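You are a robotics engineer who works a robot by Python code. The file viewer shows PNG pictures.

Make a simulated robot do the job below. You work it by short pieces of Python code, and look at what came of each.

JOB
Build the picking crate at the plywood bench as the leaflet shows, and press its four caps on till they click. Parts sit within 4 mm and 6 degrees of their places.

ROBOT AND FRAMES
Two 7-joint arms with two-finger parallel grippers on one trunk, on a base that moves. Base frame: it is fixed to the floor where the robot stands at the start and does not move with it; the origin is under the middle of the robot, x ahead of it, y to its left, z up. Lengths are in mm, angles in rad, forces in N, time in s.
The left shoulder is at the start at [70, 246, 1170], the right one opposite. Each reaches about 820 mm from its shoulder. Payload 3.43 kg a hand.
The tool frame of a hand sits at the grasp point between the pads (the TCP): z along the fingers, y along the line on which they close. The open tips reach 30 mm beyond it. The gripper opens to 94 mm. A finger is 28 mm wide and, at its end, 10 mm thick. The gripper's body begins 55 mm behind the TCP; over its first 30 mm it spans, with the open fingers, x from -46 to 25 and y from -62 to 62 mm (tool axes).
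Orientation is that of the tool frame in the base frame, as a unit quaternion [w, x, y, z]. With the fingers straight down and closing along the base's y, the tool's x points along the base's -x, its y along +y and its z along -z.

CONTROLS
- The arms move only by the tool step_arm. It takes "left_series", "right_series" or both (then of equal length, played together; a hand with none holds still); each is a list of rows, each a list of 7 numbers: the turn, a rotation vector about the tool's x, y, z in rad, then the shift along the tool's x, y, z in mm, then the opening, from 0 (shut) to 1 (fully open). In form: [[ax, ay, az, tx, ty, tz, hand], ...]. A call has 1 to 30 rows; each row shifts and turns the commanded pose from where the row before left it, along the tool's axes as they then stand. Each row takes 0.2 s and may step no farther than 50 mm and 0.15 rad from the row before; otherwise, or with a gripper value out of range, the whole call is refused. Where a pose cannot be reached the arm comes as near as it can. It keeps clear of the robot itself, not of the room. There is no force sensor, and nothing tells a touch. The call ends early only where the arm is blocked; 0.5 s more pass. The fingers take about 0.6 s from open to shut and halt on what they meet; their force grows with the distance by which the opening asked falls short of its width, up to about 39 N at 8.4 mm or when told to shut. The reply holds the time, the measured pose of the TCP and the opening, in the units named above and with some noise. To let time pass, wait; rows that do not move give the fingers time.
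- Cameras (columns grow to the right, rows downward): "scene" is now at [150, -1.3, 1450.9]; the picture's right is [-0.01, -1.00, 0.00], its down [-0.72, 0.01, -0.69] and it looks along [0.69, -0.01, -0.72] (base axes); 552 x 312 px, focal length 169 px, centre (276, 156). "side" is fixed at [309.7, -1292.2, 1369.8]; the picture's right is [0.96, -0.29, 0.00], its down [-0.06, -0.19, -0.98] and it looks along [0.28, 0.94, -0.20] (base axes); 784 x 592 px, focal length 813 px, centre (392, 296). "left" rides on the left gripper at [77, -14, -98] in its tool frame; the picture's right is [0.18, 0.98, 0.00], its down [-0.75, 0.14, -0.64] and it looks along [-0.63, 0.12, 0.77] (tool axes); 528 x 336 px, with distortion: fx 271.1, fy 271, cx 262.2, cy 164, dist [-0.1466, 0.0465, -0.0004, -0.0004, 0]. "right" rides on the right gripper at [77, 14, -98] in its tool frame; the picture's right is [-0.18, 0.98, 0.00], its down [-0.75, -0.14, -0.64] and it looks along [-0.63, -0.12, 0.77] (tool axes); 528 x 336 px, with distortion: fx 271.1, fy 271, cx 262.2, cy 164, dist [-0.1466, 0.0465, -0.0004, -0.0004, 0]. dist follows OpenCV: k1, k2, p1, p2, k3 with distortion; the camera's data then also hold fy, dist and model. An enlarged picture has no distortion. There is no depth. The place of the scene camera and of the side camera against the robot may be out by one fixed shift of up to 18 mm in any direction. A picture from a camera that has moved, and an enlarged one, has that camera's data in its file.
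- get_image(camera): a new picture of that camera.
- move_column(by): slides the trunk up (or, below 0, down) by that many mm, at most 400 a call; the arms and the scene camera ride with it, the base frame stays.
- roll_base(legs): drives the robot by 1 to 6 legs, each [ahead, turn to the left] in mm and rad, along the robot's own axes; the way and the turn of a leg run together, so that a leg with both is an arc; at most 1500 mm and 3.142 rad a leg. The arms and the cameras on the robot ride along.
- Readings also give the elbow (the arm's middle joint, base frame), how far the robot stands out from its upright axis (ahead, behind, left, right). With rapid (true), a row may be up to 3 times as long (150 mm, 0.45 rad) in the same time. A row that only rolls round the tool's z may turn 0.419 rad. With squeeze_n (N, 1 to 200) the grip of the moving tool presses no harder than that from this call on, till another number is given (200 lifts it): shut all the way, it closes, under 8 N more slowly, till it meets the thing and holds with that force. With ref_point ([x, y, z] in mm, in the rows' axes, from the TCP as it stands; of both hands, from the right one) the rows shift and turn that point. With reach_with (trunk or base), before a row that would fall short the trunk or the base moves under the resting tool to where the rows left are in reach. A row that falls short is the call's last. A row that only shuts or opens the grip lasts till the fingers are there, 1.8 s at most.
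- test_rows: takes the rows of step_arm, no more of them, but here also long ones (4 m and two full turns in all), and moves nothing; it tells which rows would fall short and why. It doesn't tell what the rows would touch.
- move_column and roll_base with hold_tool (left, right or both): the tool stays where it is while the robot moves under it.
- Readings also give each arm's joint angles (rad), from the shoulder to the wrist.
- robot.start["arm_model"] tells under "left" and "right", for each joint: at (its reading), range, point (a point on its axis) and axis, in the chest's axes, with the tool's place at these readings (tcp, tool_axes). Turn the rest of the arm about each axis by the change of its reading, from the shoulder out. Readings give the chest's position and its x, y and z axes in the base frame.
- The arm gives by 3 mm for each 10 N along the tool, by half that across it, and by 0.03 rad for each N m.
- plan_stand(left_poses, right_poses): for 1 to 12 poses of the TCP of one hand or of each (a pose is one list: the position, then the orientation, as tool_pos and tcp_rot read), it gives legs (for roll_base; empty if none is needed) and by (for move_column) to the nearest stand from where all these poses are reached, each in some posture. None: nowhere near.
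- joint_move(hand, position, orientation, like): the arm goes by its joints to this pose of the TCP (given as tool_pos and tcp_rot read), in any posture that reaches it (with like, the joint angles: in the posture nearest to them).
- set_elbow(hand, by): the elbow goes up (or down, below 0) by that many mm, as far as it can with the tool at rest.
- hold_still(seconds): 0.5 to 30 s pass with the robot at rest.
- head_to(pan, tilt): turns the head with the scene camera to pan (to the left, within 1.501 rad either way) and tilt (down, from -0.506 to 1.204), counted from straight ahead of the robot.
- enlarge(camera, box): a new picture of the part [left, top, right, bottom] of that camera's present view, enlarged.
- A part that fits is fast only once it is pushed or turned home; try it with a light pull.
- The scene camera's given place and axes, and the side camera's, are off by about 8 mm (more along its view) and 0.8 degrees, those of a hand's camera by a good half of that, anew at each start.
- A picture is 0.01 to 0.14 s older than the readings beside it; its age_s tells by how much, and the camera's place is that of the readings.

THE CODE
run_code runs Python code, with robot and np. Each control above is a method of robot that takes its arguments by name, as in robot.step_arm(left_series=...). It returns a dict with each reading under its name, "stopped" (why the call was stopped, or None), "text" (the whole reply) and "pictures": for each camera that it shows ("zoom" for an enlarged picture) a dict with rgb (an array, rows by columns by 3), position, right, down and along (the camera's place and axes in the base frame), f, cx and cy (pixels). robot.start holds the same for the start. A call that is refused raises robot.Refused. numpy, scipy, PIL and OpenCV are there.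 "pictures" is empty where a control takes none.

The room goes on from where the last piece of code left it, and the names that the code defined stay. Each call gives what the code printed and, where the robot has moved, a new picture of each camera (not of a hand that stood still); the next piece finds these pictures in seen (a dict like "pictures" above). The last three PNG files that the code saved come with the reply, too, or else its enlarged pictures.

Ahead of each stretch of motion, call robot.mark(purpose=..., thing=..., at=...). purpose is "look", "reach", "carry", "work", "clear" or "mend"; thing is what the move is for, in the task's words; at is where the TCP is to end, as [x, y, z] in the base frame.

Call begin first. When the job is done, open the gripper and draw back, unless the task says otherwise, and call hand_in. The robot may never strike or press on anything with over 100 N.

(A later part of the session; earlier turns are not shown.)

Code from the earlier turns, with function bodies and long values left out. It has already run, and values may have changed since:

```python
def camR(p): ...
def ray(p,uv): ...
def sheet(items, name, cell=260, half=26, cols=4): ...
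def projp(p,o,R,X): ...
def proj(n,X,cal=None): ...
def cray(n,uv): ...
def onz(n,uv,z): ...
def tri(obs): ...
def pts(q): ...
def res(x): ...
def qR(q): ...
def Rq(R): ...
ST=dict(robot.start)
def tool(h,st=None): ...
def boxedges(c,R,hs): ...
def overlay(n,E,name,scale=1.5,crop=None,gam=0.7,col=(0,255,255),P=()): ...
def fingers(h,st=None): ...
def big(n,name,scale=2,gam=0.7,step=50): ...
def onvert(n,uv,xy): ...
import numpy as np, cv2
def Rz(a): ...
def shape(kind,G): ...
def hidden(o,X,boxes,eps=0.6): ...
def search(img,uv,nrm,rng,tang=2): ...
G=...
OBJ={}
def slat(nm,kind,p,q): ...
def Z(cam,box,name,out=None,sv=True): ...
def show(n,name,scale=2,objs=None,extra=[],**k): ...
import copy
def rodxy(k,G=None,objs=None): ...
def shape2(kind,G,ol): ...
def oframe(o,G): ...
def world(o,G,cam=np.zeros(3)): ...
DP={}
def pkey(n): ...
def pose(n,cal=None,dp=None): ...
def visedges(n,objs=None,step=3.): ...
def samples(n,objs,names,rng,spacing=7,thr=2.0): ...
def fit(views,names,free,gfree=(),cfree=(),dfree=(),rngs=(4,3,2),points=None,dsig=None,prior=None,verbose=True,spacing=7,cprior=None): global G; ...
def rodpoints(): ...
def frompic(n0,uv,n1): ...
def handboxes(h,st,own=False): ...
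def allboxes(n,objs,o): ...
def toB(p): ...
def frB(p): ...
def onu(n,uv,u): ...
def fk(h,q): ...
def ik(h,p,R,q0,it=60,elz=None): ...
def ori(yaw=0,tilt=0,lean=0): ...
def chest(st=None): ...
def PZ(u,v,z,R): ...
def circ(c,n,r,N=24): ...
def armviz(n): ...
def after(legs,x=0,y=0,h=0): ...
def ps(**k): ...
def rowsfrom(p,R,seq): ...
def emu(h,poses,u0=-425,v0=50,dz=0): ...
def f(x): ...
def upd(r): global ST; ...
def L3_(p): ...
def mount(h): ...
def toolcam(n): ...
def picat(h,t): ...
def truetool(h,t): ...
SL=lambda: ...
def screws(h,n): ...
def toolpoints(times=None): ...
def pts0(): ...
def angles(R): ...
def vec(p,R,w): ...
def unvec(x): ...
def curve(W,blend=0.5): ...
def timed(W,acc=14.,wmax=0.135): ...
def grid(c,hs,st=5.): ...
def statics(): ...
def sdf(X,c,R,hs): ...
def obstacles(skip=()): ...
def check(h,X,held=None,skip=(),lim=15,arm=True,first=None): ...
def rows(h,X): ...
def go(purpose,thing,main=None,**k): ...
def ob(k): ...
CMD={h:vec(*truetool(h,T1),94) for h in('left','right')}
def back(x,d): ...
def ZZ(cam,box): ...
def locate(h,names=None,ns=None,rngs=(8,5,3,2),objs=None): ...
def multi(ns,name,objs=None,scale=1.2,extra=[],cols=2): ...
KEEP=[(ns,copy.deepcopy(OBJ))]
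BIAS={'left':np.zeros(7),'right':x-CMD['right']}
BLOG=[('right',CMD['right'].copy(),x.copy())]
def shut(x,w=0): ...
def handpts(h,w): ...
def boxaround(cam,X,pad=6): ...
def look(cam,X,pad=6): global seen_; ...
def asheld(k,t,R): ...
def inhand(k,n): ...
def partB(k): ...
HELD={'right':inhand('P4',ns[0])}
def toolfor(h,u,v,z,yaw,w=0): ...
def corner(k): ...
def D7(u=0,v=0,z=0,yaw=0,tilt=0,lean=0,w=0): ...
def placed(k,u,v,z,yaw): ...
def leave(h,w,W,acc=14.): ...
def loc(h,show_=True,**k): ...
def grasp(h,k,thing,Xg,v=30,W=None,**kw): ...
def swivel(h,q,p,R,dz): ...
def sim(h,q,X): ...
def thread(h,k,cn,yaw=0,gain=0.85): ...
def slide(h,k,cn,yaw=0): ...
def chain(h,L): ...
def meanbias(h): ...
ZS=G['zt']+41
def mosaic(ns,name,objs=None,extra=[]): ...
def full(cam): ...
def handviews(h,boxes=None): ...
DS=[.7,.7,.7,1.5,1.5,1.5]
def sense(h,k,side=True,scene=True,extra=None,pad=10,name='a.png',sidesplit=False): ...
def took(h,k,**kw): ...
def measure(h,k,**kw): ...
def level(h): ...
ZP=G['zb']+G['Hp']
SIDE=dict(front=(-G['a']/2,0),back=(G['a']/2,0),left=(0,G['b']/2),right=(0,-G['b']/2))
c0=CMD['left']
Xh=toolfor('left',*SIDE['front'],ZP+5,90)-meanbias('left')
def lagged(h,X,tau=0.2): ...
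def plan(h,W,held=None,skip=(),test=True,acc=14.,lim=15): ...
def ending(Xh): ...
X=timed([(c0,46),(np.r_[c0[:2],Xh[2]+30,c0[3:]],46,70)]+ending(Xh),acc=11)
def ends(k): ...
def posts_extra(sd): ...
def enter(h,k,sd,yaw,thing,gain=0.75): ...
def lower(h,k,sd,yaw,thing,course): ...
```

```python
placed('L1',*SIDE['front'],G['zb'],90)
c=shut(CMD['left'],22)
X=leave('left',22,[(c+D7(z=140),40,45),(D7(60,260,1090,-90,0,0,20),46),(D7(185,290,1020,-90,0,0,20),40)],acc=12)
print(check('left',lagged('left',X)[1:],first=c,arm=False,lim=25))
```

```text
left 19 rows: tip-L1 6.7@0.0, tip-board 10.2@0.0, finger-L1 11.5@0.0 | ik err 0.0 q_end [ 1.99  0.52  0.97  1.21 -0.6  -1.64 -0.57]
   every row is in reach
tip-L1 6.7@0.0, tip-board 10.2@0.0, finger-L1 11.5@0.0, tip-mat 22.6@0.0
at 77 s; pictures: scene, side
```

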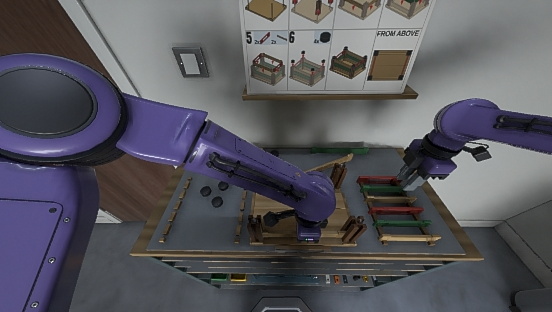

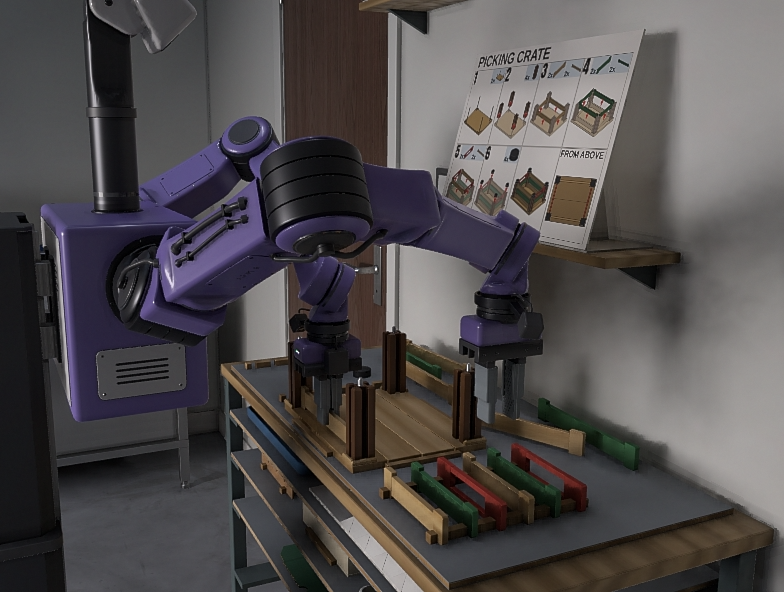

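```python
X=leave('left',22,[(c+D7(z=140),40,45),(D7(70,250,1090,-90,0,0,20),46),(D7(194.5,280,1010,-90,0,0,20),40)],acc=12)
r=go('clear','plain long slat',left=X)
def loc(h,show_=True):
    nf=full(h);key=pkey(nf);DP.pop(key,None);ns=handviews(h)
    fit([(nf,OBJ)],list(OBJ),[],dfree=[key],rngs=(6,4),dsig=[1.2,1.2,1.2,2.5,2.5,2.5],spacing=8,verbose=False)
    fit([(n,OBJ) for n in ns],list(OBJ),[],dfree=[key],rngs=(5,3,2),dsig=DS,spacing=12,verbose=False)
    x=vec(*toolcam(nf),CMD[h][6]);BIAS[h]=x-CMD[h];BLOG.append((h,CMD[h].copy(),x.copy()));KEEP.append((ns,copy.deepcopy(OBJ)))
    print(h,'true',x[:6],'bias',BIAS[h][:6],'DP',DP[key])
    if show_: multi([nf,ns[1]],'a.png',scale=1.2)
loc('left')
BIAS['right']=meanbias('right');print(BIAS['right'])
u,v,yw=ob('S2');Xg=D7(u,v,ZS,yw,0,0,26)
X=plan('right',[(Xg,25)],acc=10)
grasp('right','S2','plain short slat',Xg,25)
```

```text
left 19 rows: tip-L1 6.7@0.0, tip-board 10.2@0.0, finger-L1 11.5@0.0 | ik err 0.0 q_end [ 1.95  0.48  0.98  1.15 -0.6  -1.63 -0.58]
   every row is in reach
left t 81.9 cmd [ 194.5  280.  1010.   -90.     0.     0.    20. ] read-cmd [ 3.05 -0.67 -0.6  -0.06  0.32  0.02] w 20.3 q [1.941, 0.468, 0.988, 1.126, -0.595, -1.634, -0.592] elbow [-106.  415. 1252.] chest z 1170.2
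left true [ 196.89  279.38 1008.83  -90.14    0.28   -0.01] bias [ 2.39 -0.62 -1.17 -0.14  0.28 -0.01] DP [ 1.33 -0.74 -0.03  0.25  1.1   0.92]
[ 0.24  1.05  0.01 -0.13  0.   -0.05  0.  ]
right 7 rows: finger-h1 8.6@7.0, tip-S2 9.1@5.0, tip-mat 11.0@7.0, finger-g2 12.4@7.0, tip-h1 13.1@4.7, tip-g2 13.2@7.0, finger-S2 13.6@7.0 | ik err 0.1 q_end [ 2.49  1.06  0.32  1.95 -0.96 -1.26 -0.65]
   lagged, before the end: 
   every row is in reach
right t 84.1 cmd [  29.85 -300.97  929.03   90.11   -0.      0.05    0.  ] read-cmd [ 1.33 -0.02 -0.83  0.15 -0.14 -0.38] w 6.7 q [2.487, 1.054, 0.318, 1.944, -0.949, -1.264, -0.653] elbow [-234. -436. 1273.] chest z 1169.7
S2 at [  30.16 -299.93  888.08] [90.19 -0.05  0.61] moved [-0.01 -0.07  0.04] | in hand [-1.14  0.15 40.45] [-0.02 -0.07  0.34] | bias [ 0.66 -0.09 -0.5   0.11 -0.02 -0.32] DP [-1.79 -0.69 -0.09  0.2  -1.41 -0.23]
at 84 s; pictures: scene, right, left, side, a.png
```

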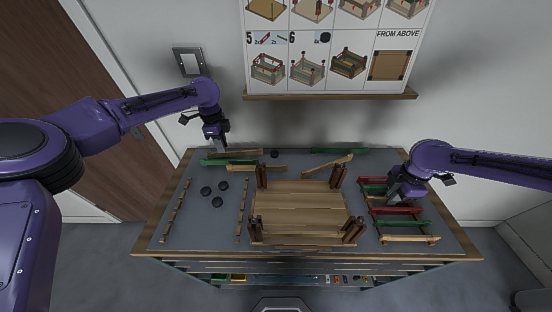

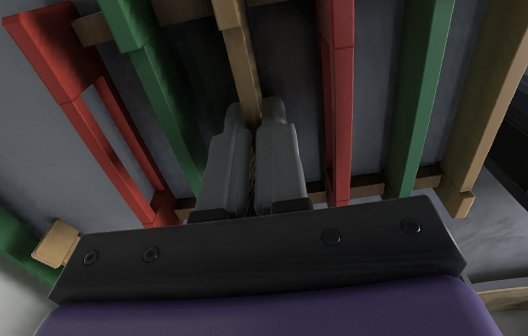

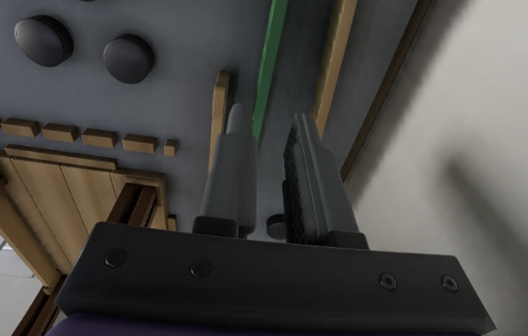

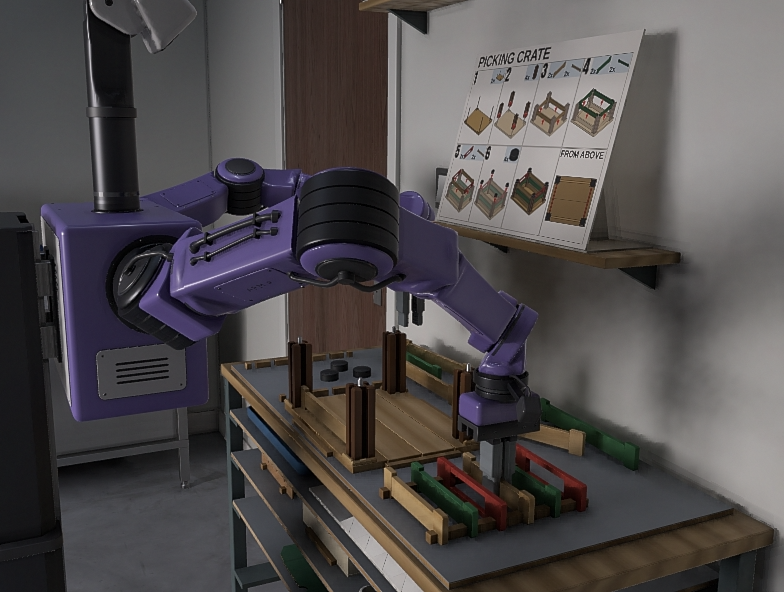

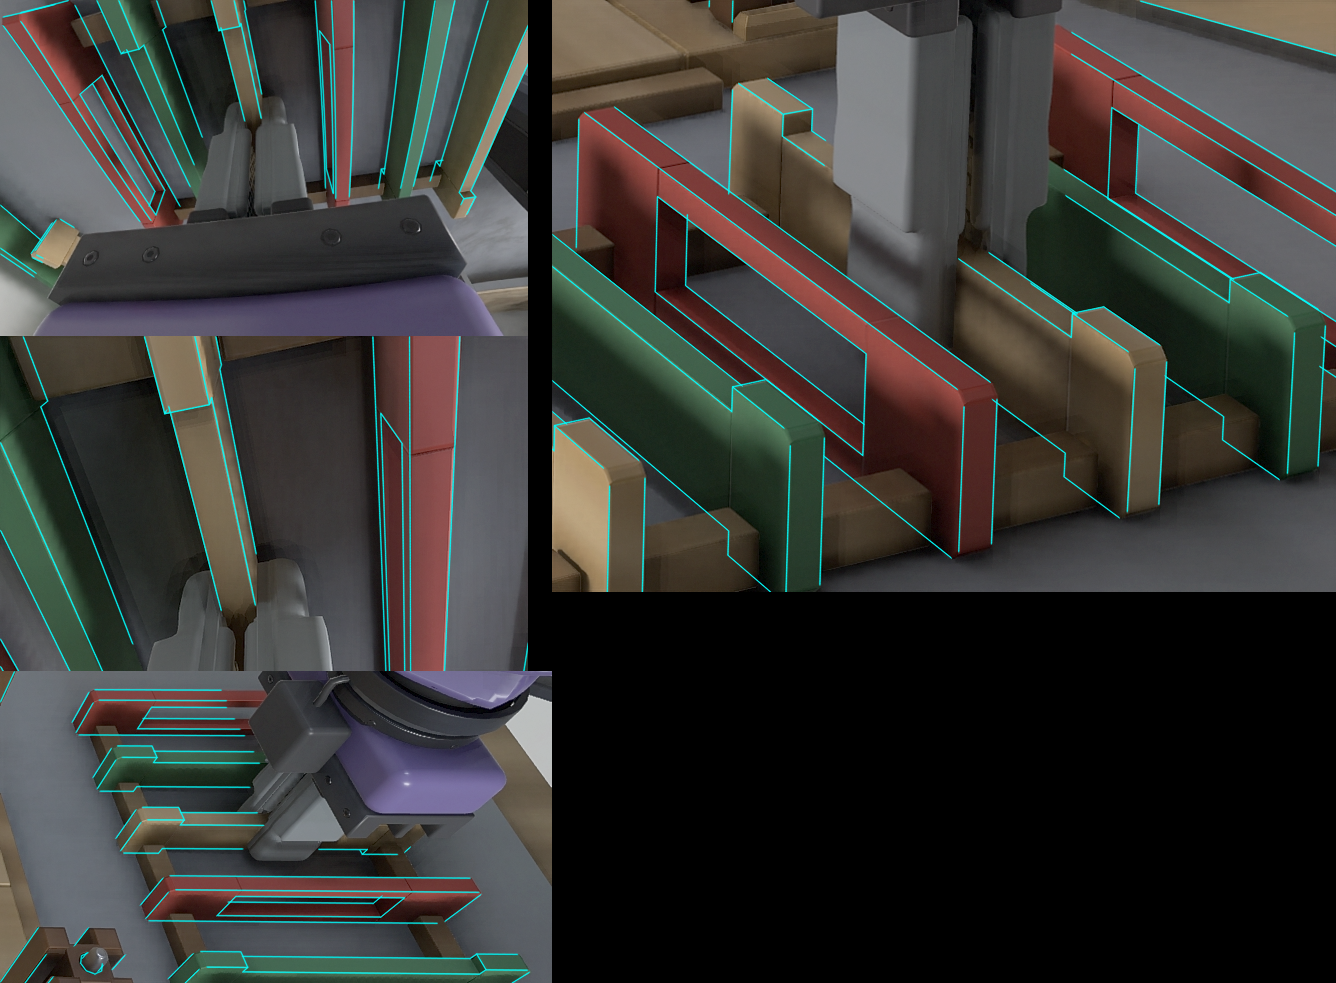

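```python
level('right');c0=CMD['right']
Xh=toolfor('right',*SIDE['left'],ZP+5,0)-meanbias('right');print(Xh)
W=[(c0+D7(z=75),35,25),(np.r_[20,-255,Xh[2]+30,65,0,0,0],46)]+ending(Xh)
X=plan('right',W,held=HELD['right'],skip=['S2'],acc=11,lim=20)
print(robot.test_rows(right_series=rows('right',np.vstack([X,Xh-D7(z=115)])))['text'])
```

```text
[  -1.39  127.13 1054.69    0.13   -0.07    0.08    0.  ]
right 21 rows: held-rackpeg -4.7@0.0, held-mat 0.4@0.0, held-P1 5.1@21.0, held-P3 5.1@21.0, held-rods 5.1@20.7, tip-mat 11.0@0.0, finger-h1 17.2@0.0, finger-g2 19.8@0.0 | ik err 0.1 q_end [ 2.63 -0.26  0.71  1.59  0.15 -1.19  1.18]
   lagged, before the end: held-rackpeg -4.7@0.0, held-mat 0.4@0.0, tip-mat 11.0@0.0, finger-h1 17.2@0.0, held-rods 17.2@19.0, finger-g2 19.8@0.0
   every row is in reach
every row is in reach
at 84 s; pictures: scene, side
```

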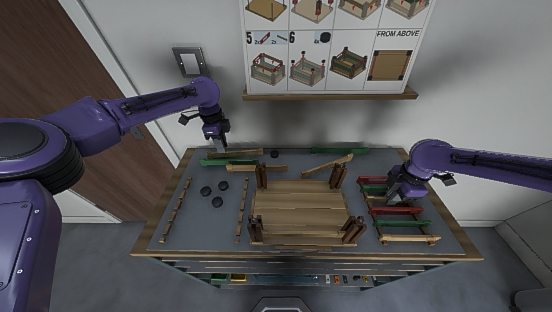

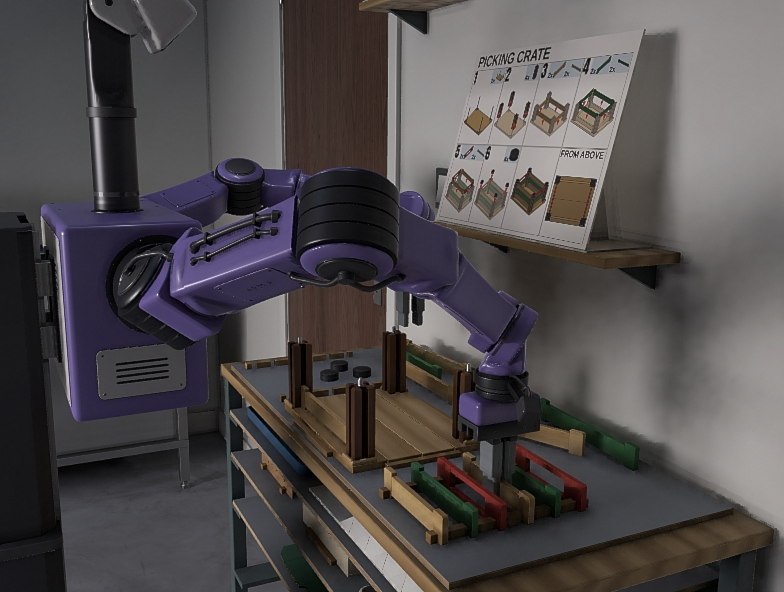

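```python
r=go('carry','plain short slat',right=X)
vs=measure('right','S2',extra=posts_extra('left'));ends('S2')
```

```text
right t 88.9 cmd [  -1.39  127.13 1054.69    0.13   -0.07    0.08    0.  ] read-cmd [ 2.01  0.74  0.91  0.14 -0.17  0.01] w 6.6 q [2.555, -0.192, 0.787, 1.58, 0.009, -1.22, 1.286] elbow [-180. -113. 1392.] chest z 1169.9
S2 at [   0.15  128.64 1014.81] [0.35 0.25 0.2 ] moved [-0.58  0.71  0.14] | in hand [-1.12  0.09 40.15] [0.05 0.05 0.14] | bias [ 0.56  1.37  0.27  0.18 -0.13 -0.14] DP [0.19 0.06 0.77 0.63 0.45 0.53]
  ends [ -78.97  128.15 1015.15] [  79.27  129.13 1014.46]
at 89 s; pictures: scene, right, side, a.png
```

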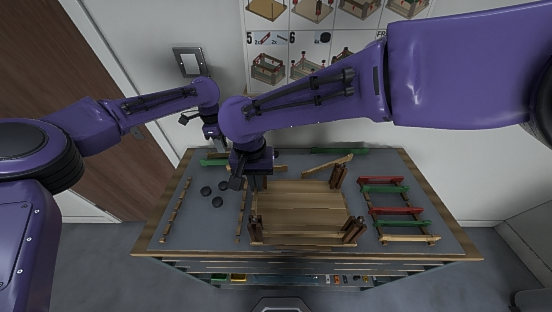

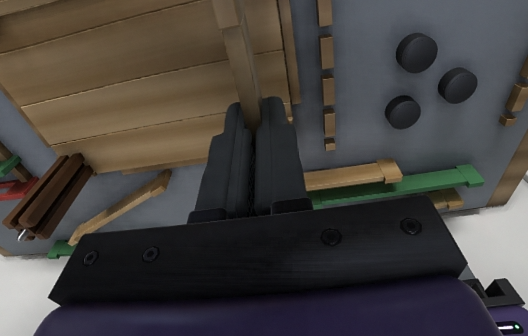

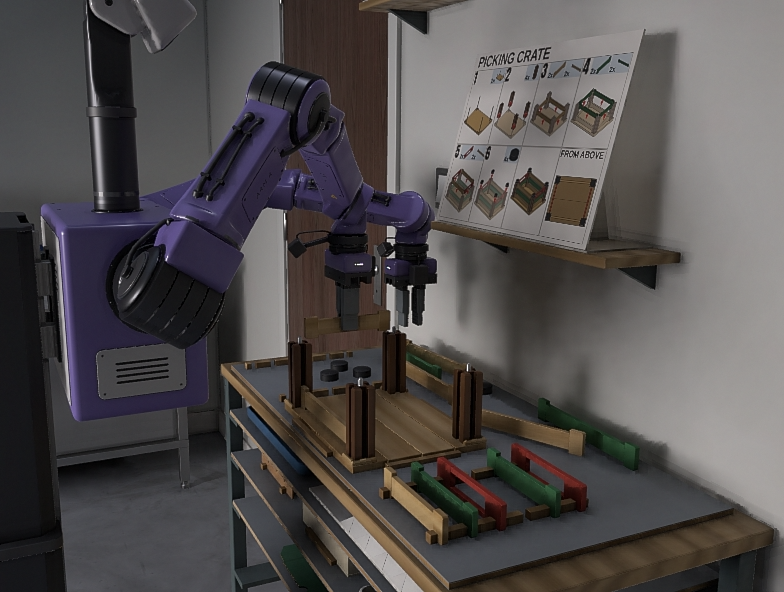

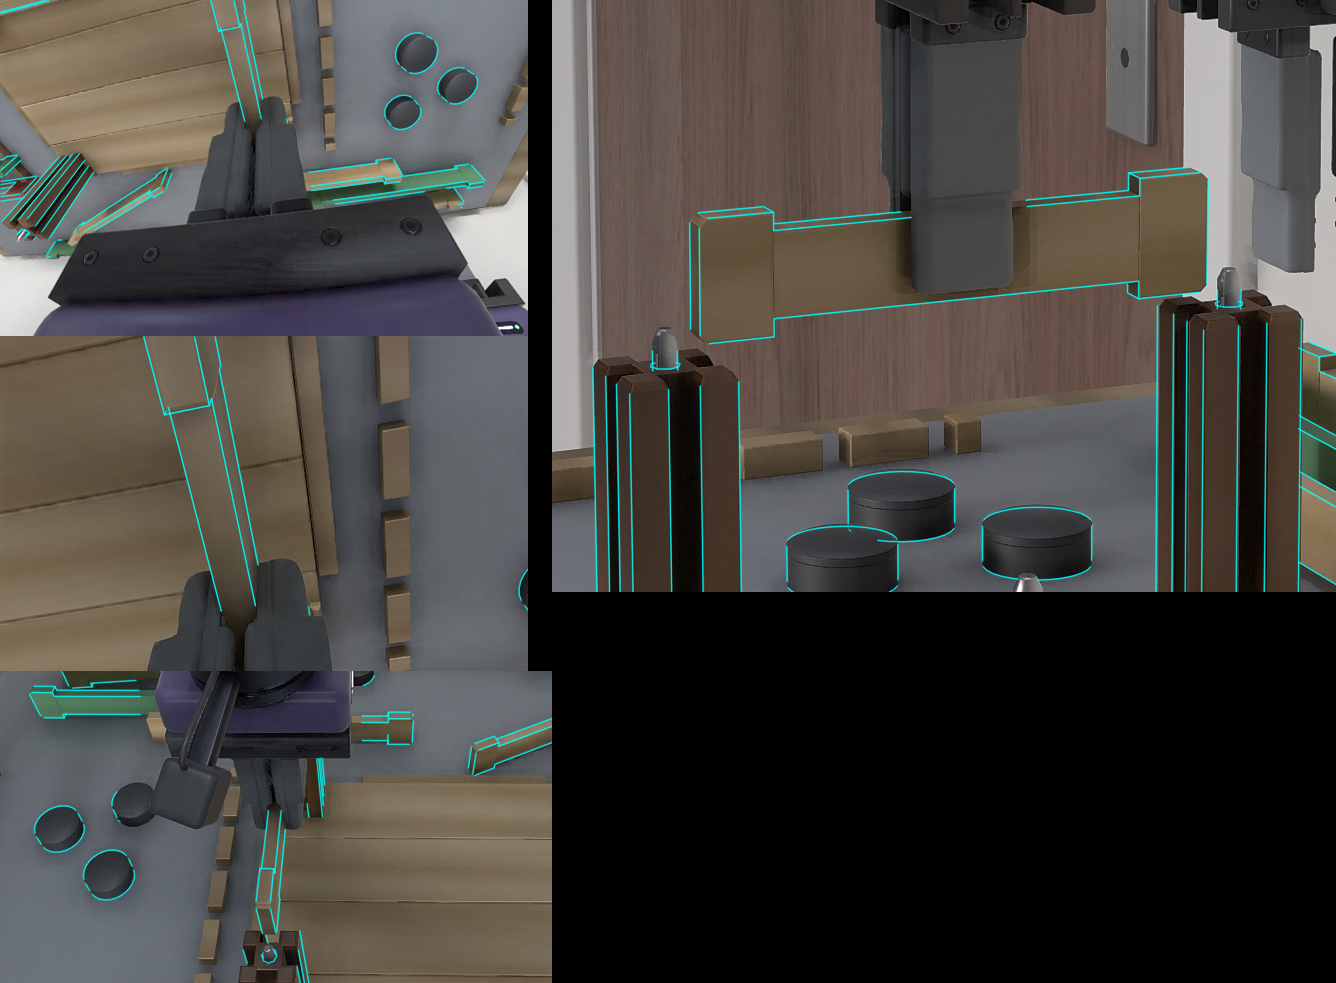

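```python
if enter('right','S2','left',0,'plain short slat'): lower('right','S2','left',0,'plain short slat',0)
```

```text
right t 90.1 cmd [  -1.64  126.78 1040.06   -0.14    0.12    0.08    0.  ] read-cmd [ 1.67  1.89 -0.16  0.06 -0.13  0.03] w 6.6 q [2.541, -0.209, 0.773, 1.593, -0.01, -1.171, 1.279] elbow [-181. -106. 1392.] chest z 1169.9
S2 at [   0.31  127.96 1000.16] [-0.01 -0.01  0.11] moved [-0.17 -0.21  0.34] | in hand [-1.03  0.1  40.15] [0.03 0.08 0.13] | bias [ 0.85  1.1   0.25  0.09 -0.03 -0.07] DP [-0.02  0.77  2.49 -0.19  0.3  -0.78]
  ends [ -78.82  127.98 1000.15] [  79.43  127.95 1000.17]
tip-board 9.1@8.0 | ik err 0.1 q_end [ 2.38 -0.32  0.67  1.61 -0.13 -0.91  1.23] every row is in reach
right t 92.1 cmd [ -1.79 126.85 939.53  -0.14   0.12   0.08   0.  ] read-cmd [ 0.94 -0.68  1.27  0.06 -0.12 -0.08] w 6.6 q [2.313, -0.251, 0.733, 1.604, -0.274, -0.958, 1.339] elbow [-134.  -96. 1343.] chest z 1170.0
S2 at [  1.04 128.08 899.9 ] [-0.03 -0.14  0.24] moved [ 1.14  1.03 -0.12] | in hand [-1.15  0.15 40.21] [ 0.09 -0.06  0.28] | bias [ 1.62  1.11  0.58  0.01 -0.04 -0.05] DP [-0.08 -0.05  0.23  0.26 -0.12 -0.27]
  ends [-78.08 128.13 899.71] [ 80.17 128.03 900.09]
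  should be at 900.4
at 92 s; pictures: scene, right, side, a.png, b.png
```

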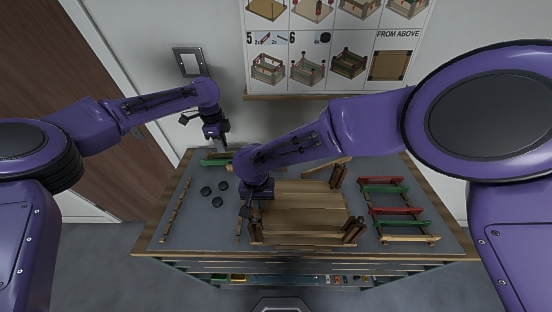

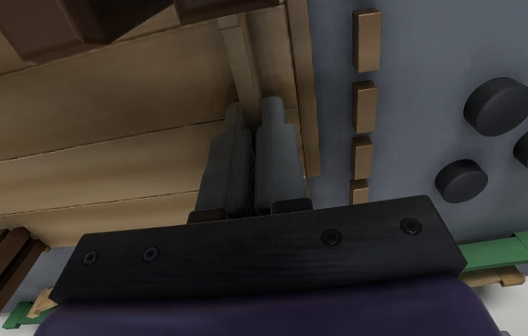

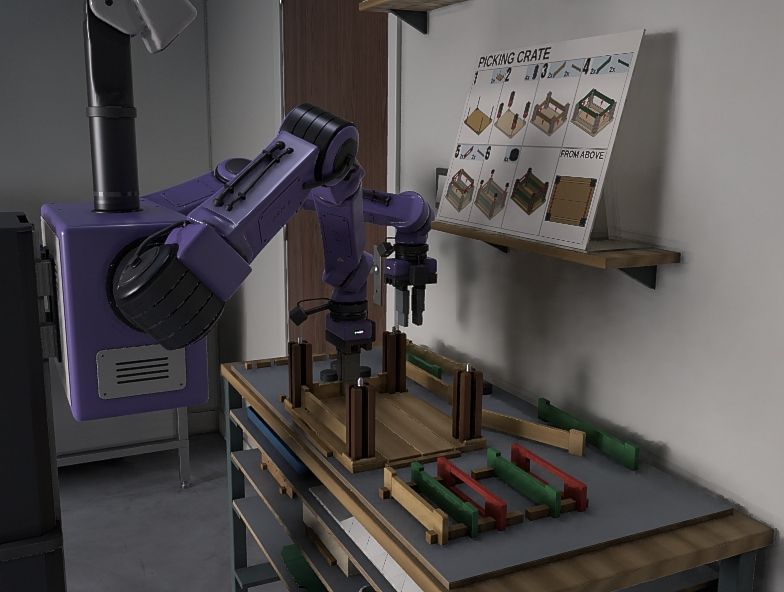

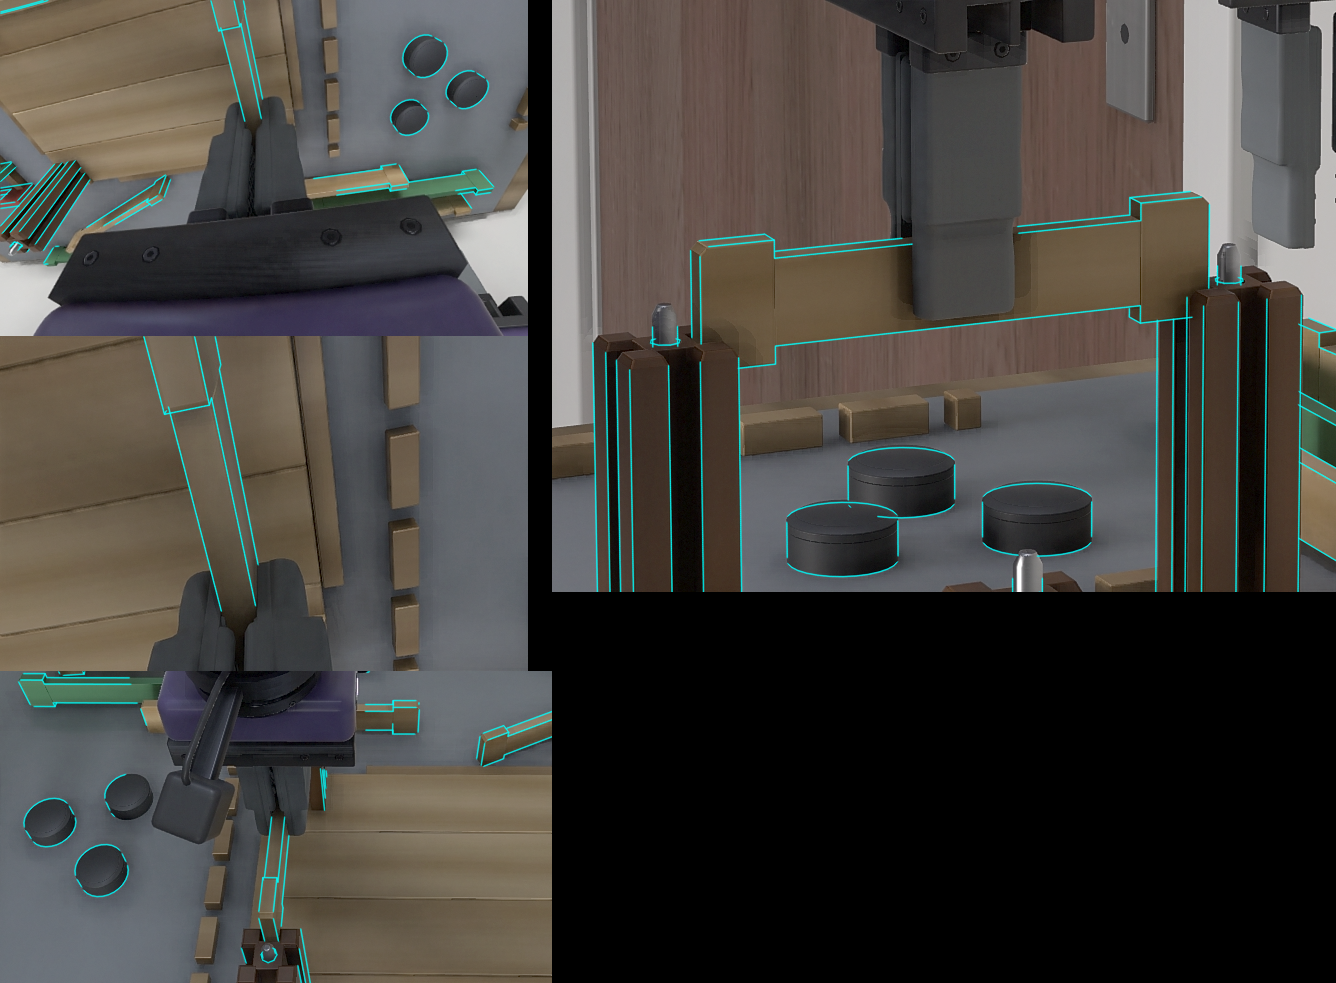

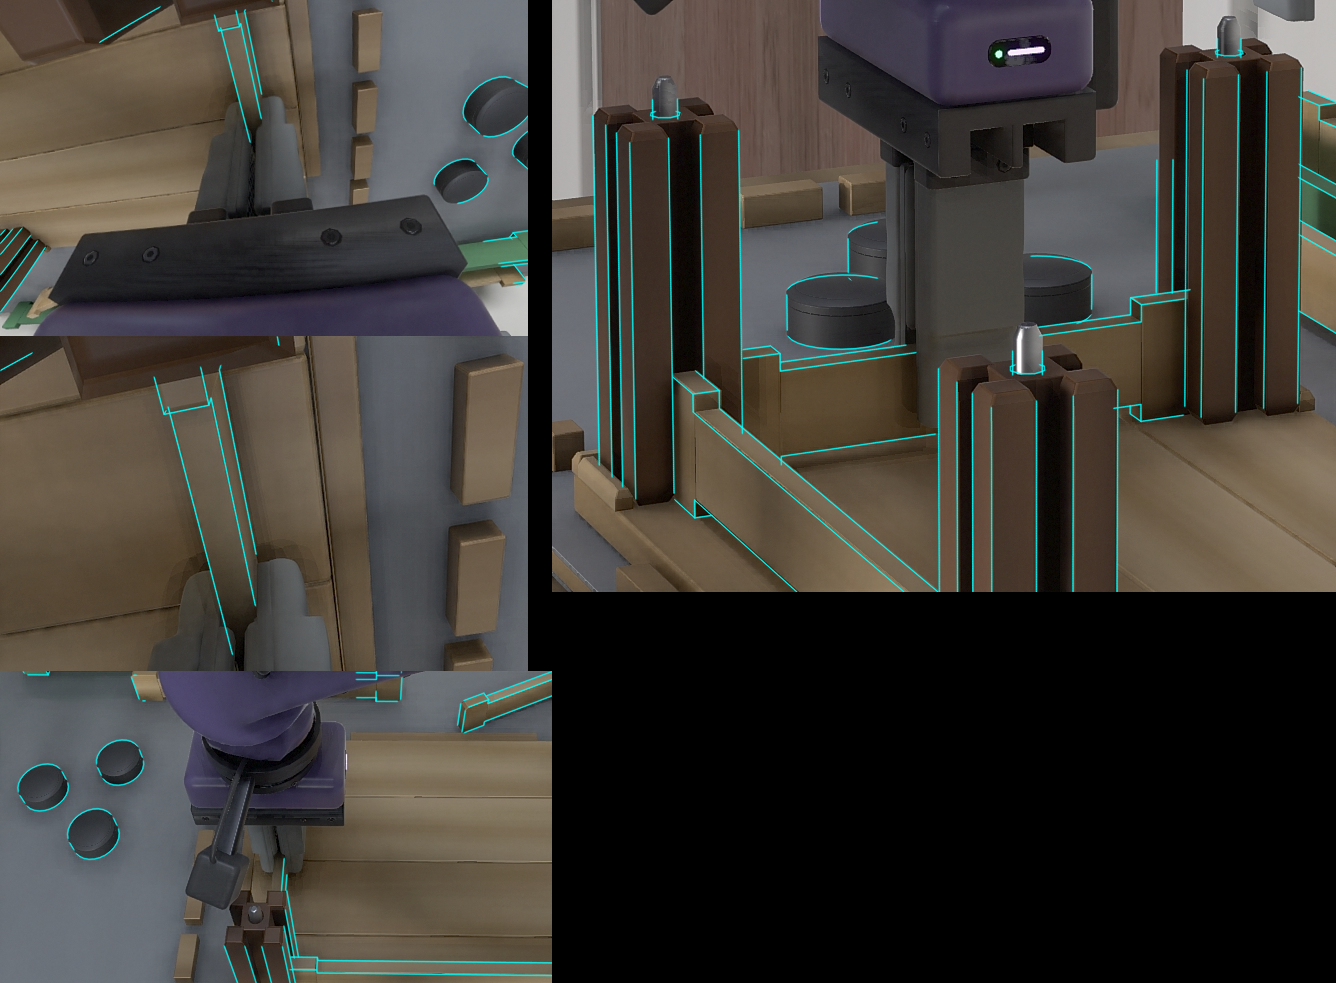

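```python
placed('S2',*SIDE['left'],G['zb'],0)
c=shut(CMD['right'],24)
u,v,yw=ob('S1');Xg=D7(u,v,ZS,yw,0,0,26)
def preview(h,c,W,acc=10,**k):
    X=timed([(c,46)]+W,acc=acc);print(len(X),check(h,X,first=c,**k));o=sim(h,ST[h+'_joint angles'],np.vstack([c,X]))[1:]
    print(np.array([np.r_[a[0],a[1],a[2],x[:4]] for a,x in zip(o,X)])[::2]);return X
c1=c+D7(z=60)
W=[(D7(0,60,1075,10,0,0,24),46,50),(D7(-10,-230,1075,70,0,0,26),46),(back(Xg,75),40,30),(Xg,20)]
X=preview('right',c1,W,lim=20)
```

```text
21 tip-S1 9.1@19.3, tip-mat 11.0@21.0, finger-g1 12.4@21.0, tip-g1 13.2@19.3, finger-S1 13.6@21.0 | ik err 0.0 q_end [ 2.78  2.19  0.37  2.38 -1.03 -2.51 -0.06]
[[   2.43   -0.17    0.8     1.63   -0.2    -1.1     1.35    0.05 -154.51 -118.77 1369.93   -1.68  122.97 1003.9     0.45]
 [   2.49   -0.06    0.82    1.7    -0.2    -1.16    1.28    0.   -162.61 -150.03 1386.13   -0.96   95.96 1034.4     4.55]
 [   2.56    0.14    0.82    1.81   -0.23   -1.26    1.12    0.01 -176.81 -207.38 1401.13   -0.75   42.64 1072.22   13.73]
 [   2.59    0.37    0.77    1.96   -0.35   -1.3     0.88    0.01 -187.73 -273.67 1395.14   -2.94  -25.22 1075.     27.63]
 [   2.62    0.63    0.71    2.07   -0.47   -1.4     0.6     0.02 -209.19 -343.16 1372.74   -5.57  -98.78 1074.92   42.86]
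 [   2.68    0.89    0.62    2.14   -0.57   -1.55    0.32    0.02 -241.04 -403.53 1335.31  -12.18 -169.17 1071.09   57.72]
 [   2.79    1.18    0.5     2.21   -0.66   -1.74    0.08    0.03 -281.26 -452.27 1278.14  -28.68 -232.96 1058.01   71.94]
 [   2.88    1.61    0.44    2.32   -0.74   -2.14    0.05    0.   -321.71 -481.02 1164.33  -61.91 -275.35 1028.96   82.99]
 [   2.78    1.96    0.52    2.4    -0.76   -2.49    0.06    0.01 -357.8  -465.46 1071.32  -88.3  -298.4   991.95   89.59]
 [   2.78    2.1     0.42    2.39   -0.94   -2.5    -0.02    0.   -371.71 -447.65 1032.74  -90.   -299.89  950.37   90.01]
 [   2.78    2.18    0.37    2.38   -1.03   -2.51   -0.06    0.   -378.37 -435.36 1012.89  -90.   -299.89  929.04   90.01]]
at 92 s; pictures: none, as the robot has not moved
```

```python
Xg2=D7(u,v,ZS,yw-180,0,0,26)
W2=[(D7(0,60,1075,-10,0,0,24),46,50),(D7(-10,-230,1075,-70,0,0,26),46),(back(Xg2,75),40,30),(Xg2,20)]
X=preview('right',c1,W2,lim=20)
W3=[(D7(0,100,1075,20,0,0,24),46,50),(D7(-20,-50,1075,80,0,0,24),46),(D7(-70,-270,1065,90,0,0,26),46),(back(Xg,75),40,30),(Xg,20)]
X=preview('right',c1,W3,lim=20)
```

```text
21 tip-S1 9.1@19.3, tip-mat 11.0@21.0, finger-g1 12.4@21.0, tip-g1 13.2@19.3, finger-S1 13.6@21.0 | ik err 0.0 q_end [ 2.22  1.81  0.78  2.38 -1.16 -1.92  2.84]
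[[   2.43   -0.17    0.8     1.63   -0.19   -1.1     1.37    0.06 -155.29 -117.94 1370.39   -1.68  122.97 1003.9    -0.71]
 [   2.51   -0.08    0.79    1.7    -0.15   -1.14    1.4     0.   -168.96 -142.97 1390.12   -0.96   95.96 1034.4    -4.69]
 [   2.65    0.05    0.73    1.81   -0.1    -1.2     1.47    0.01 -195.75 -184.37 1414.83   -0.75   42.52 1072.25  -13.76]
 [   2.76    0.16    0.59    1.96   -0.1    -1.15    1.56    0.01 -221.94 -220.42 1428.33   -2.93  -25.11 1075.    -27.61]
 [   2.87    0.26    0.4     2.07   -0.11   -1.12    1.65    0.01 -250.56 -252.27 1435.69   -5.56  -98.67 1074.92  -42.83]
 [   2.93    0.48    0.27    2.14   -0.29   -1.18    1.91    0.03 -269.1  -316.56 1419.27  -12.17 -169.08 1071.1   -57.7 ]
 [   2.95    1.01    0.3     2.21   -0.62   -1.55    2.44    0.   -289.35 -430.44 1323.95  -28.65 -232.9  1058.03  -71.92]
 [   2.95    1.62    0.37    2.32   -0.73   -2.15    2.96    0.   -321.28 -480.94 1162.51  -61.9  -275.34 1028.96  -82.97]
 [   2.17    1.77    1.05    2.4    -0.88   -2.1     2.95    0.   -366.96 -480.85 1139.49  -88.3  -298.4   991.95  -89.56]
 [   2.13    1.8     0.94    2.39   -1.07   -1.96    2.86    0.   -373.44 -479.75 1133.38  -90.   -299.89  950.37  -89.99]
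 [   2.12    1.79    0.88    2.38   -1.16   -1.88    2.82    0.05 -373.33 -479.66 1132.6   -90.   -299.89  929.04  -89.99]]
24 tip-S1 9.1@22.3, tip-mat 11.0@24.0, finger-g1 12.4@24.0, tip-g1 13.2@22.3, finger-S1 13.6@24.0 | ik err 0.1 q_end [ 2.71  2.09  0.4   2.38 -1.08 -2.35 -0.14]
[[   2.42   -0.17    0.8     1.62   -0.2    -1.1     1.35    0.01 -153.89 -117.02 1368.66   -1.7   125.54 1003.19    0.84]
 [   2.45   -0.11    0.84    1.64   -0.2    -1.18    1.26    0.   -156.62 -135.5  1377.29   -1.1   116.45 1028.75    7.66]
 [   2.48    0.02    0.9     1.68   -0.22   -1.29    1.08    0.   -160.6  -169.95 1387.27   -1.14   95.56 1067.36   20.82]
 [   2.48    0.16    0.92    1.78   -0.31   -1.33    0.86    0.   -160.07 -212.05 1386.95   -5.34   59.95 1075.     36.02]
 [   2.46    0.32    0.94    1.89   -0.4    -1.37    0.63    0.   -161.15 -255.59 1379.32  -10.42   21.92 1075.     51.21]
 [   2.46    0.5     0.94    2.01   -0.48   -1.43    0.4     0.   -170.66 -307.28 1365.19  -17.78  -25.69 1074.5    66.41]
 [   2.51    0.79    0.88    2.17   -0.56   -1.55    0.15    0.03 -203.79 -378.25 1336.29  -31.8   -99.34 1072.47   80.02]
 [   2.64    1.15    0.74    2.29   -0.62   -1.78    0.01    0.   -263.91 -446.35 1279.3   -51.3  -187.22 1068.25   86.23]
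 [   2.8     1.55    0.59    2.34   -0.63   -2.16    0.01    0.   -317.58 -480.36 1182.09  -70.64 -261.18 1053.45   89.33]
 [   2.76    1.83    0.6     2.38   -0.68   -2.4     0.05    0.   -346.31 -476.06 1108.28  -84.52 -291.7  1019.58   90.01]
 [   2.73    2.      0.5     2.4    -0.88   -2.42   -0.03    0.   -367.54 -461.45 1061.68  -90.   -299.89  969.92   90.01]
 [   2.74    2.11    0.4     2.39   -1.04   -2.41   -0.1     0.   -377.41 -447.22 1032.82  -90.   -299.89  934.85   90.01]]
at 92 s; pictures: none, as the robot has not moved
```

```python
X=leave('right',24,[(c1,35)])
r=go('clear','plain short slat',right=X)
BIAS['right']=meanbias('right')
X=plan('right',W,acc=10)
grasp('right','S1','plain short slat',Xg,20,W[:-1])
```

```text
right 5 rows: tip-S2 6.8@0.0, tip-board 9.0@0.0, finger-S2 10.7@0.0, cam-rods 12.8@0.0 | ik err 0.1 q_end [ 2.42 -0.18  0.8   1.62 -0.2  -1.09  1.36]
   every row is in reach
right t 93.8 cmd [ -1.79 126.85 999.53  -0.14   0.12   0.08  24.  ] read-cmd [-0.58  1.36  1.07  0.06 -0.12 -0.08] w 23.8 q [2.426, -0.192, 0.792, 1.62, -0.182, -1.087, 1.349] elbow [-156. -114. 1368.] chest z 1169.9
right 21 rows: tip-S1 9.1@19.3, tip-mat 11.0@21.0, finger-g1 12.4@21.0, tip-g1 13.2@19.3, finger-S1 13.6@21.0 | ik err 0.0 q_end [ 2.78  2.18  0.37  2.38 -1.03 -2.5  -0.06]
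   lagged, before the end: 
   every row is in reach
right t 99.0 cmd [ -90.49 -300.87  928.98   90.06    0.02    0.08    0.  ] read-cmd [ 0.33  0.18  0.62  0.2   0.15 -0.23] w 6.8 q [2.588, 1.974, 0.487, 2.382, -1.121, -2.173, -0.215] elbow [-380. -463. 1068.] chest z 1169.6
S1 at [ -90.36 -299.92  888.12] [90.26 -0.05  0.63] moved [-0.03  0.36  0.08] | in hand [-0.91  0.17 41.07] [0.08 0.06 0.42] | bias [ 0.46 -0.03  0.21  0.11  0.08 -0.29] DP [-0.69 -1.13 -0.3   0.75 -0.06  0.32]
at 99 s; pictures: scene, right, side, a.png
```

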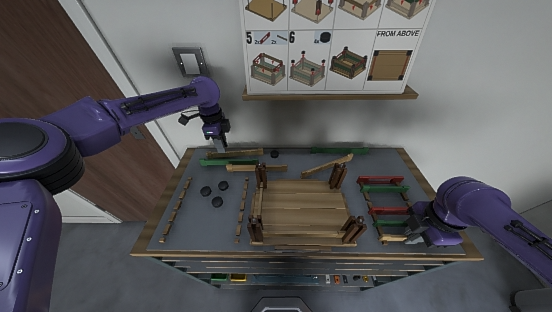

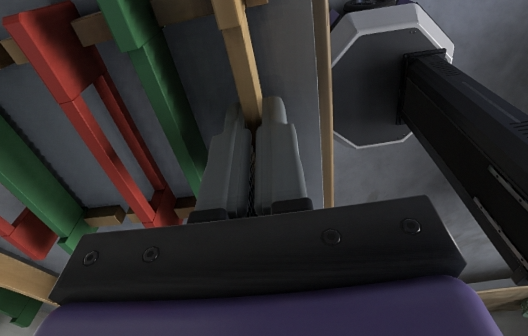

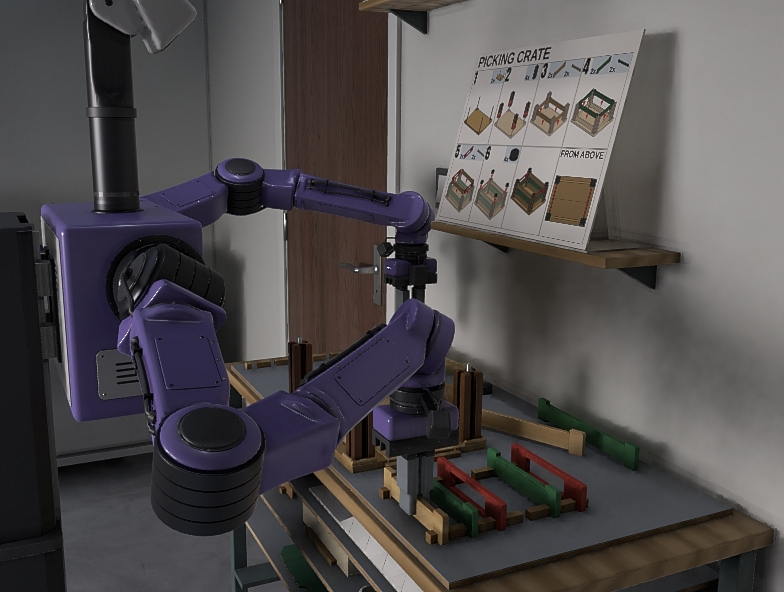

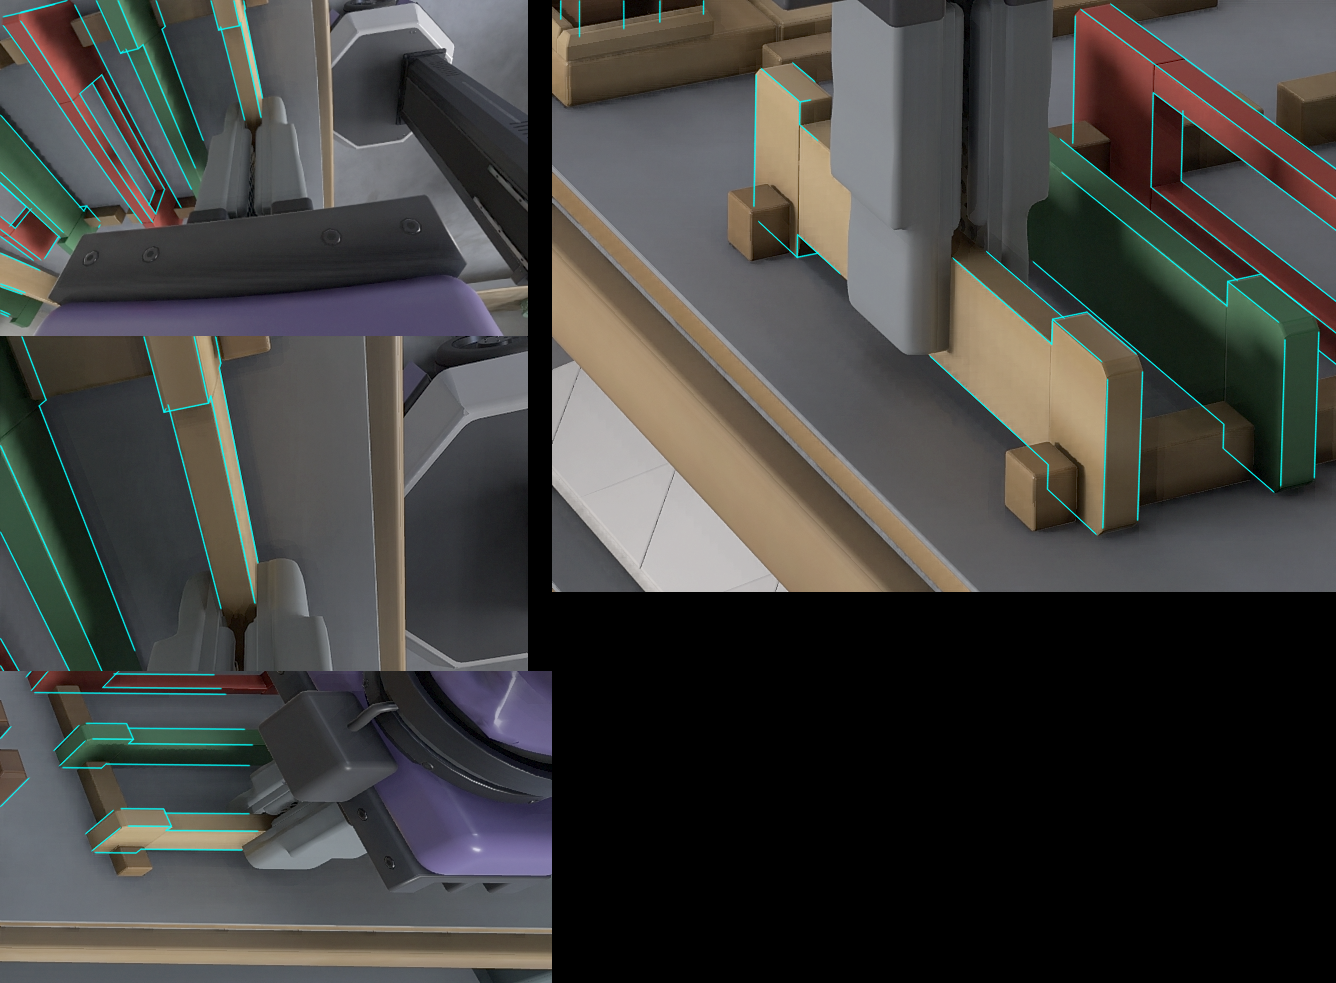

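```python
_hb=handboxes
def handboxes(h,st,own=False):
    B=_hb(h,st,own);c,Rc=chest(st);J=fk(h,st[h+'_joint angles'])[2]@Rc.T+c
    for a,b,rr,e in((J[1],J[3],52,40),(J[3],J[4],46,45),(J[4],J[5],36,36)):
        z=(b-a)/np.linalg.norm(b-a);x=np.cross(z,[0.1,0.2,1]);x/=np.linalg.norm(x);B.append(((a+b)/2,np.stack([x,np.cross(z,x),z],1),[rr,rr,np.linalg.norm(b-a)/2+e]))
    return B
level('right');c0=CMD['right']
Xh=toolfor('right',*SIDE['right'],ZP+5,0)-meanbias('right');print(Xh)
W=[(c0+D7(z=70),35,25),(np.r_[-45,-250,Xh[2]+30,50,0,0,0],46)]+ending(Xh)
X=plan('right',W,held=HELD['right'],skip=['S1'],acc=11,lim=20)
print(np.array([np.r_[a[0],a[1],a[2]] for a in sim('right',ST['right_joint angles'],X)])[::2])
```

```text
[  -1.43 -129.01 1055.18   -0.05    0.07    0.1     0.  ]
right 20 rows: held-rackpeg -4.6@0.0, held-mat -0.2@0.0, held-P2 4.9@20.0, held-rods 4.9@19.7, held-P4 4.9@20.0, tip-mat 10.9@0.0 | ik err 0.1 q_end [ 2.49  0.81  0.8   2.1  -0.62 -1.52  1.43]
   lagged, before the end: held-rackpeg -4.6@0.0, held-mat -0.2@0.0, tip-mat 10.9@0.0, held-rods 17.1@18.0
   every row is in reach
[[   2.58    1.97    0.51    2.39   -1.1    -2.19   -0.2     0.   -378.65 -465.56 1072.36]
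 [   2.57    1.89    0.66    2.4    -0.89   -2.27   -0.1     0.   -368.97 -473.22 1094.68]
 [   2.57    1.78    0.74    2.38   -0.75   -2.27    0.07    0.   -350.88 -479.96 1124.57]
 [   2.59    1.61    0.77    2.33   -0.67   -2.19    0.31    0.   -325.02 -482.09 1166.43]
 [   2.61    1.43    0.79    2.27   -0.61   -2.08    0.56    0.   -298.99 -475.22 1212.06]
 [   2.6     1.26    0.8     2.22   -0.58   -1.94    0.8     0.   -274.26 -459.71 1253.52]
 [   2.58    1.08    0.8     2.17   -0.57   -1.79    1.05    0.   -248.74 -436.15 1289.6 ]
 [   2.55    0.92    0.81    2.11   -0.56   -1.67    1.28    0.   -224.94 -407.01 1318.65]
 [   2.54    0.82    0.81    2.08   -0.55   -1.6     1.41    0.   -212.02 -387.92 1332.59]
 [   2.5     0.81    0.8     2.09   -0.6    -1.54    1.43    0.   -204.09 -385.02 1328.93]]
at 99 s; pictures: scene, side
```

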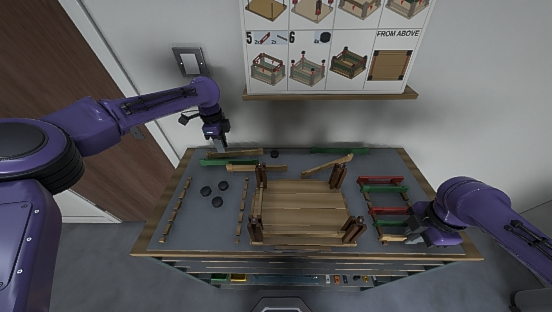

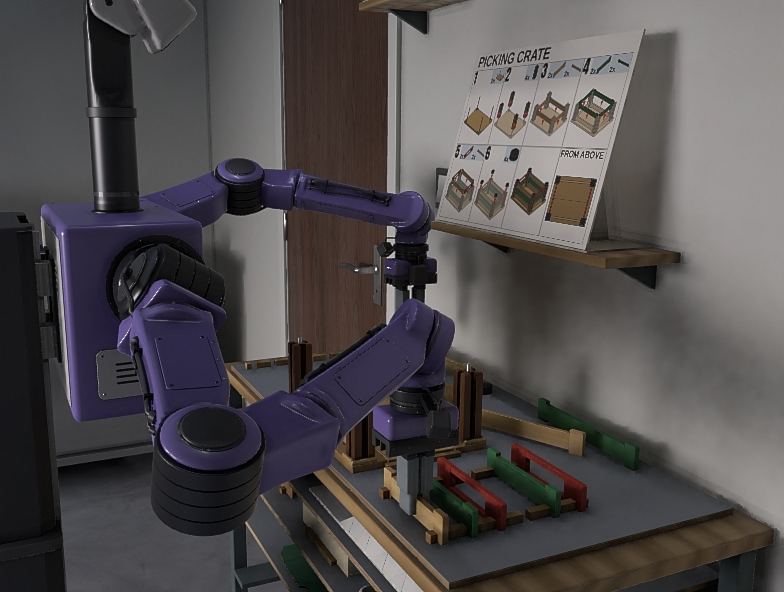

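```python
def aligned(k,sd,tol=2.0):
    e=ends(k);u,v=SIDE[sd];L=(G['Ll'] if sd in('front','back') else G['Ls'])/2
    T=[np.array([u,s*L]) if u else np.array([s*L,v]) for s in(-1,1)]
    err=max(min(np.linalg.norm(p[:2]-t) for t in T) for p in e);print('  worst end off by',round(err,2));return err<tol and min(p[2] for p in e)>ZP+1
def put(h,k,sd,yaw,thing,course,X):
    go('carry',thing,**{h:X});measure(h,k,extra=posts_extra(sd),name='c.png')
    if aligned(k,sd) and enter(h,k,sd,yaw,thing): lower(h,k,sd,yaw,thing,course)
put('right','S1','right',0,'plain short slat',0,X)
```

```text
right t 103.5 cmd [  -1.43 -129.01 1055.18   -0.05    0.07    0.1     0.  ] read-cmd [-0.04  2.5   0.22  0.32 -0.31  0.11] w 6.7 q [2.503, 0.789, 0.778, 2.091, -0.606, -1.508, 1.415] elbow [-203. -380. 1333.] chest z 1169.6
S1 at [  -0.75 -127.01 1014.38] [0.28 0.34 0.06] moved [-0.26  0.41  0.13] | in hand [-1.32 -0.06 41.66] [-0.04  0.14  0.27] | bias [-0.48  2.21  0.86  0.37 -0.27  0.11] DP [-0.84  0.3   0.31  0.14  0.11  1.03]
  ends [ -79.87 -127.4  1014.85] [  78.38 -126.62 1013.9 ]
  worst end off by 1.64
right t 104.6 cmd [  -1.06 -129.86 1040.97   -0.26    0.33    0.1     0.  ] read-cmd [ 0.36  1.01  1.03 -0.05 -0.11  0.14] w 6.7 q [2.466, 0.803, 0.778, 2.105, -0.665, -1.48, 1.429] elbow [-198. -385. 1328.] chest z 1168.9
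S1 at [   1.15 -128.68  999.54] [ 0.01 -0.13  0.49] moved [ 0.36  0.51 -0.36] | in hand [-1.48  0.19 41.35] [0.16 0.22 0.71] | bias [ 0.48  1.15 -0.09  0.11  0.02  0.12] DP [-0.28  0.49  0.99 -0.4   1.27  0.36]
  ends [ -77.97 -128.7   999.36] [  80.28 -128.67  999.72]
tip-board 10.5@8.0 | ik err 0.1 q_end [ 2.25  0.77  0.71  2.13 -0.98 -1.24  1.45] every row is in reach
right t 106.5 cmd [  -1.59 -129.52  941.07   -0.26    0.33    0.1     0.  ] read-cmd [ 1.34  1.72  0.13  0.07 -0.34  0.13] w 6.8 q [2.258, 0.754, 0.7, 2.115, -0.962, -1.227, 1.433] elbow [-161. -373. 1294.] chest z 1168.5
S1 at [   0.55 -128.08  900.41] [-0.34 -0.19 -0.05] moved [-0.2   0.28  0.58] | in hand [-1.05  0.   40.77] [-0.06 -0.1   0.19] | bias [ 1.03  1.62  0.11 -0.01 -0.23  0.14] DP [-0.84  0.3   0.53  0.12 -0.14 -0.76]
  ends [ -78.57 -127.61  900.14] [  79.67 -128.54  900.68]
  should be at 900.4
at 107 s; pictures: scene, right, side, c.png, a.png, b.png
```

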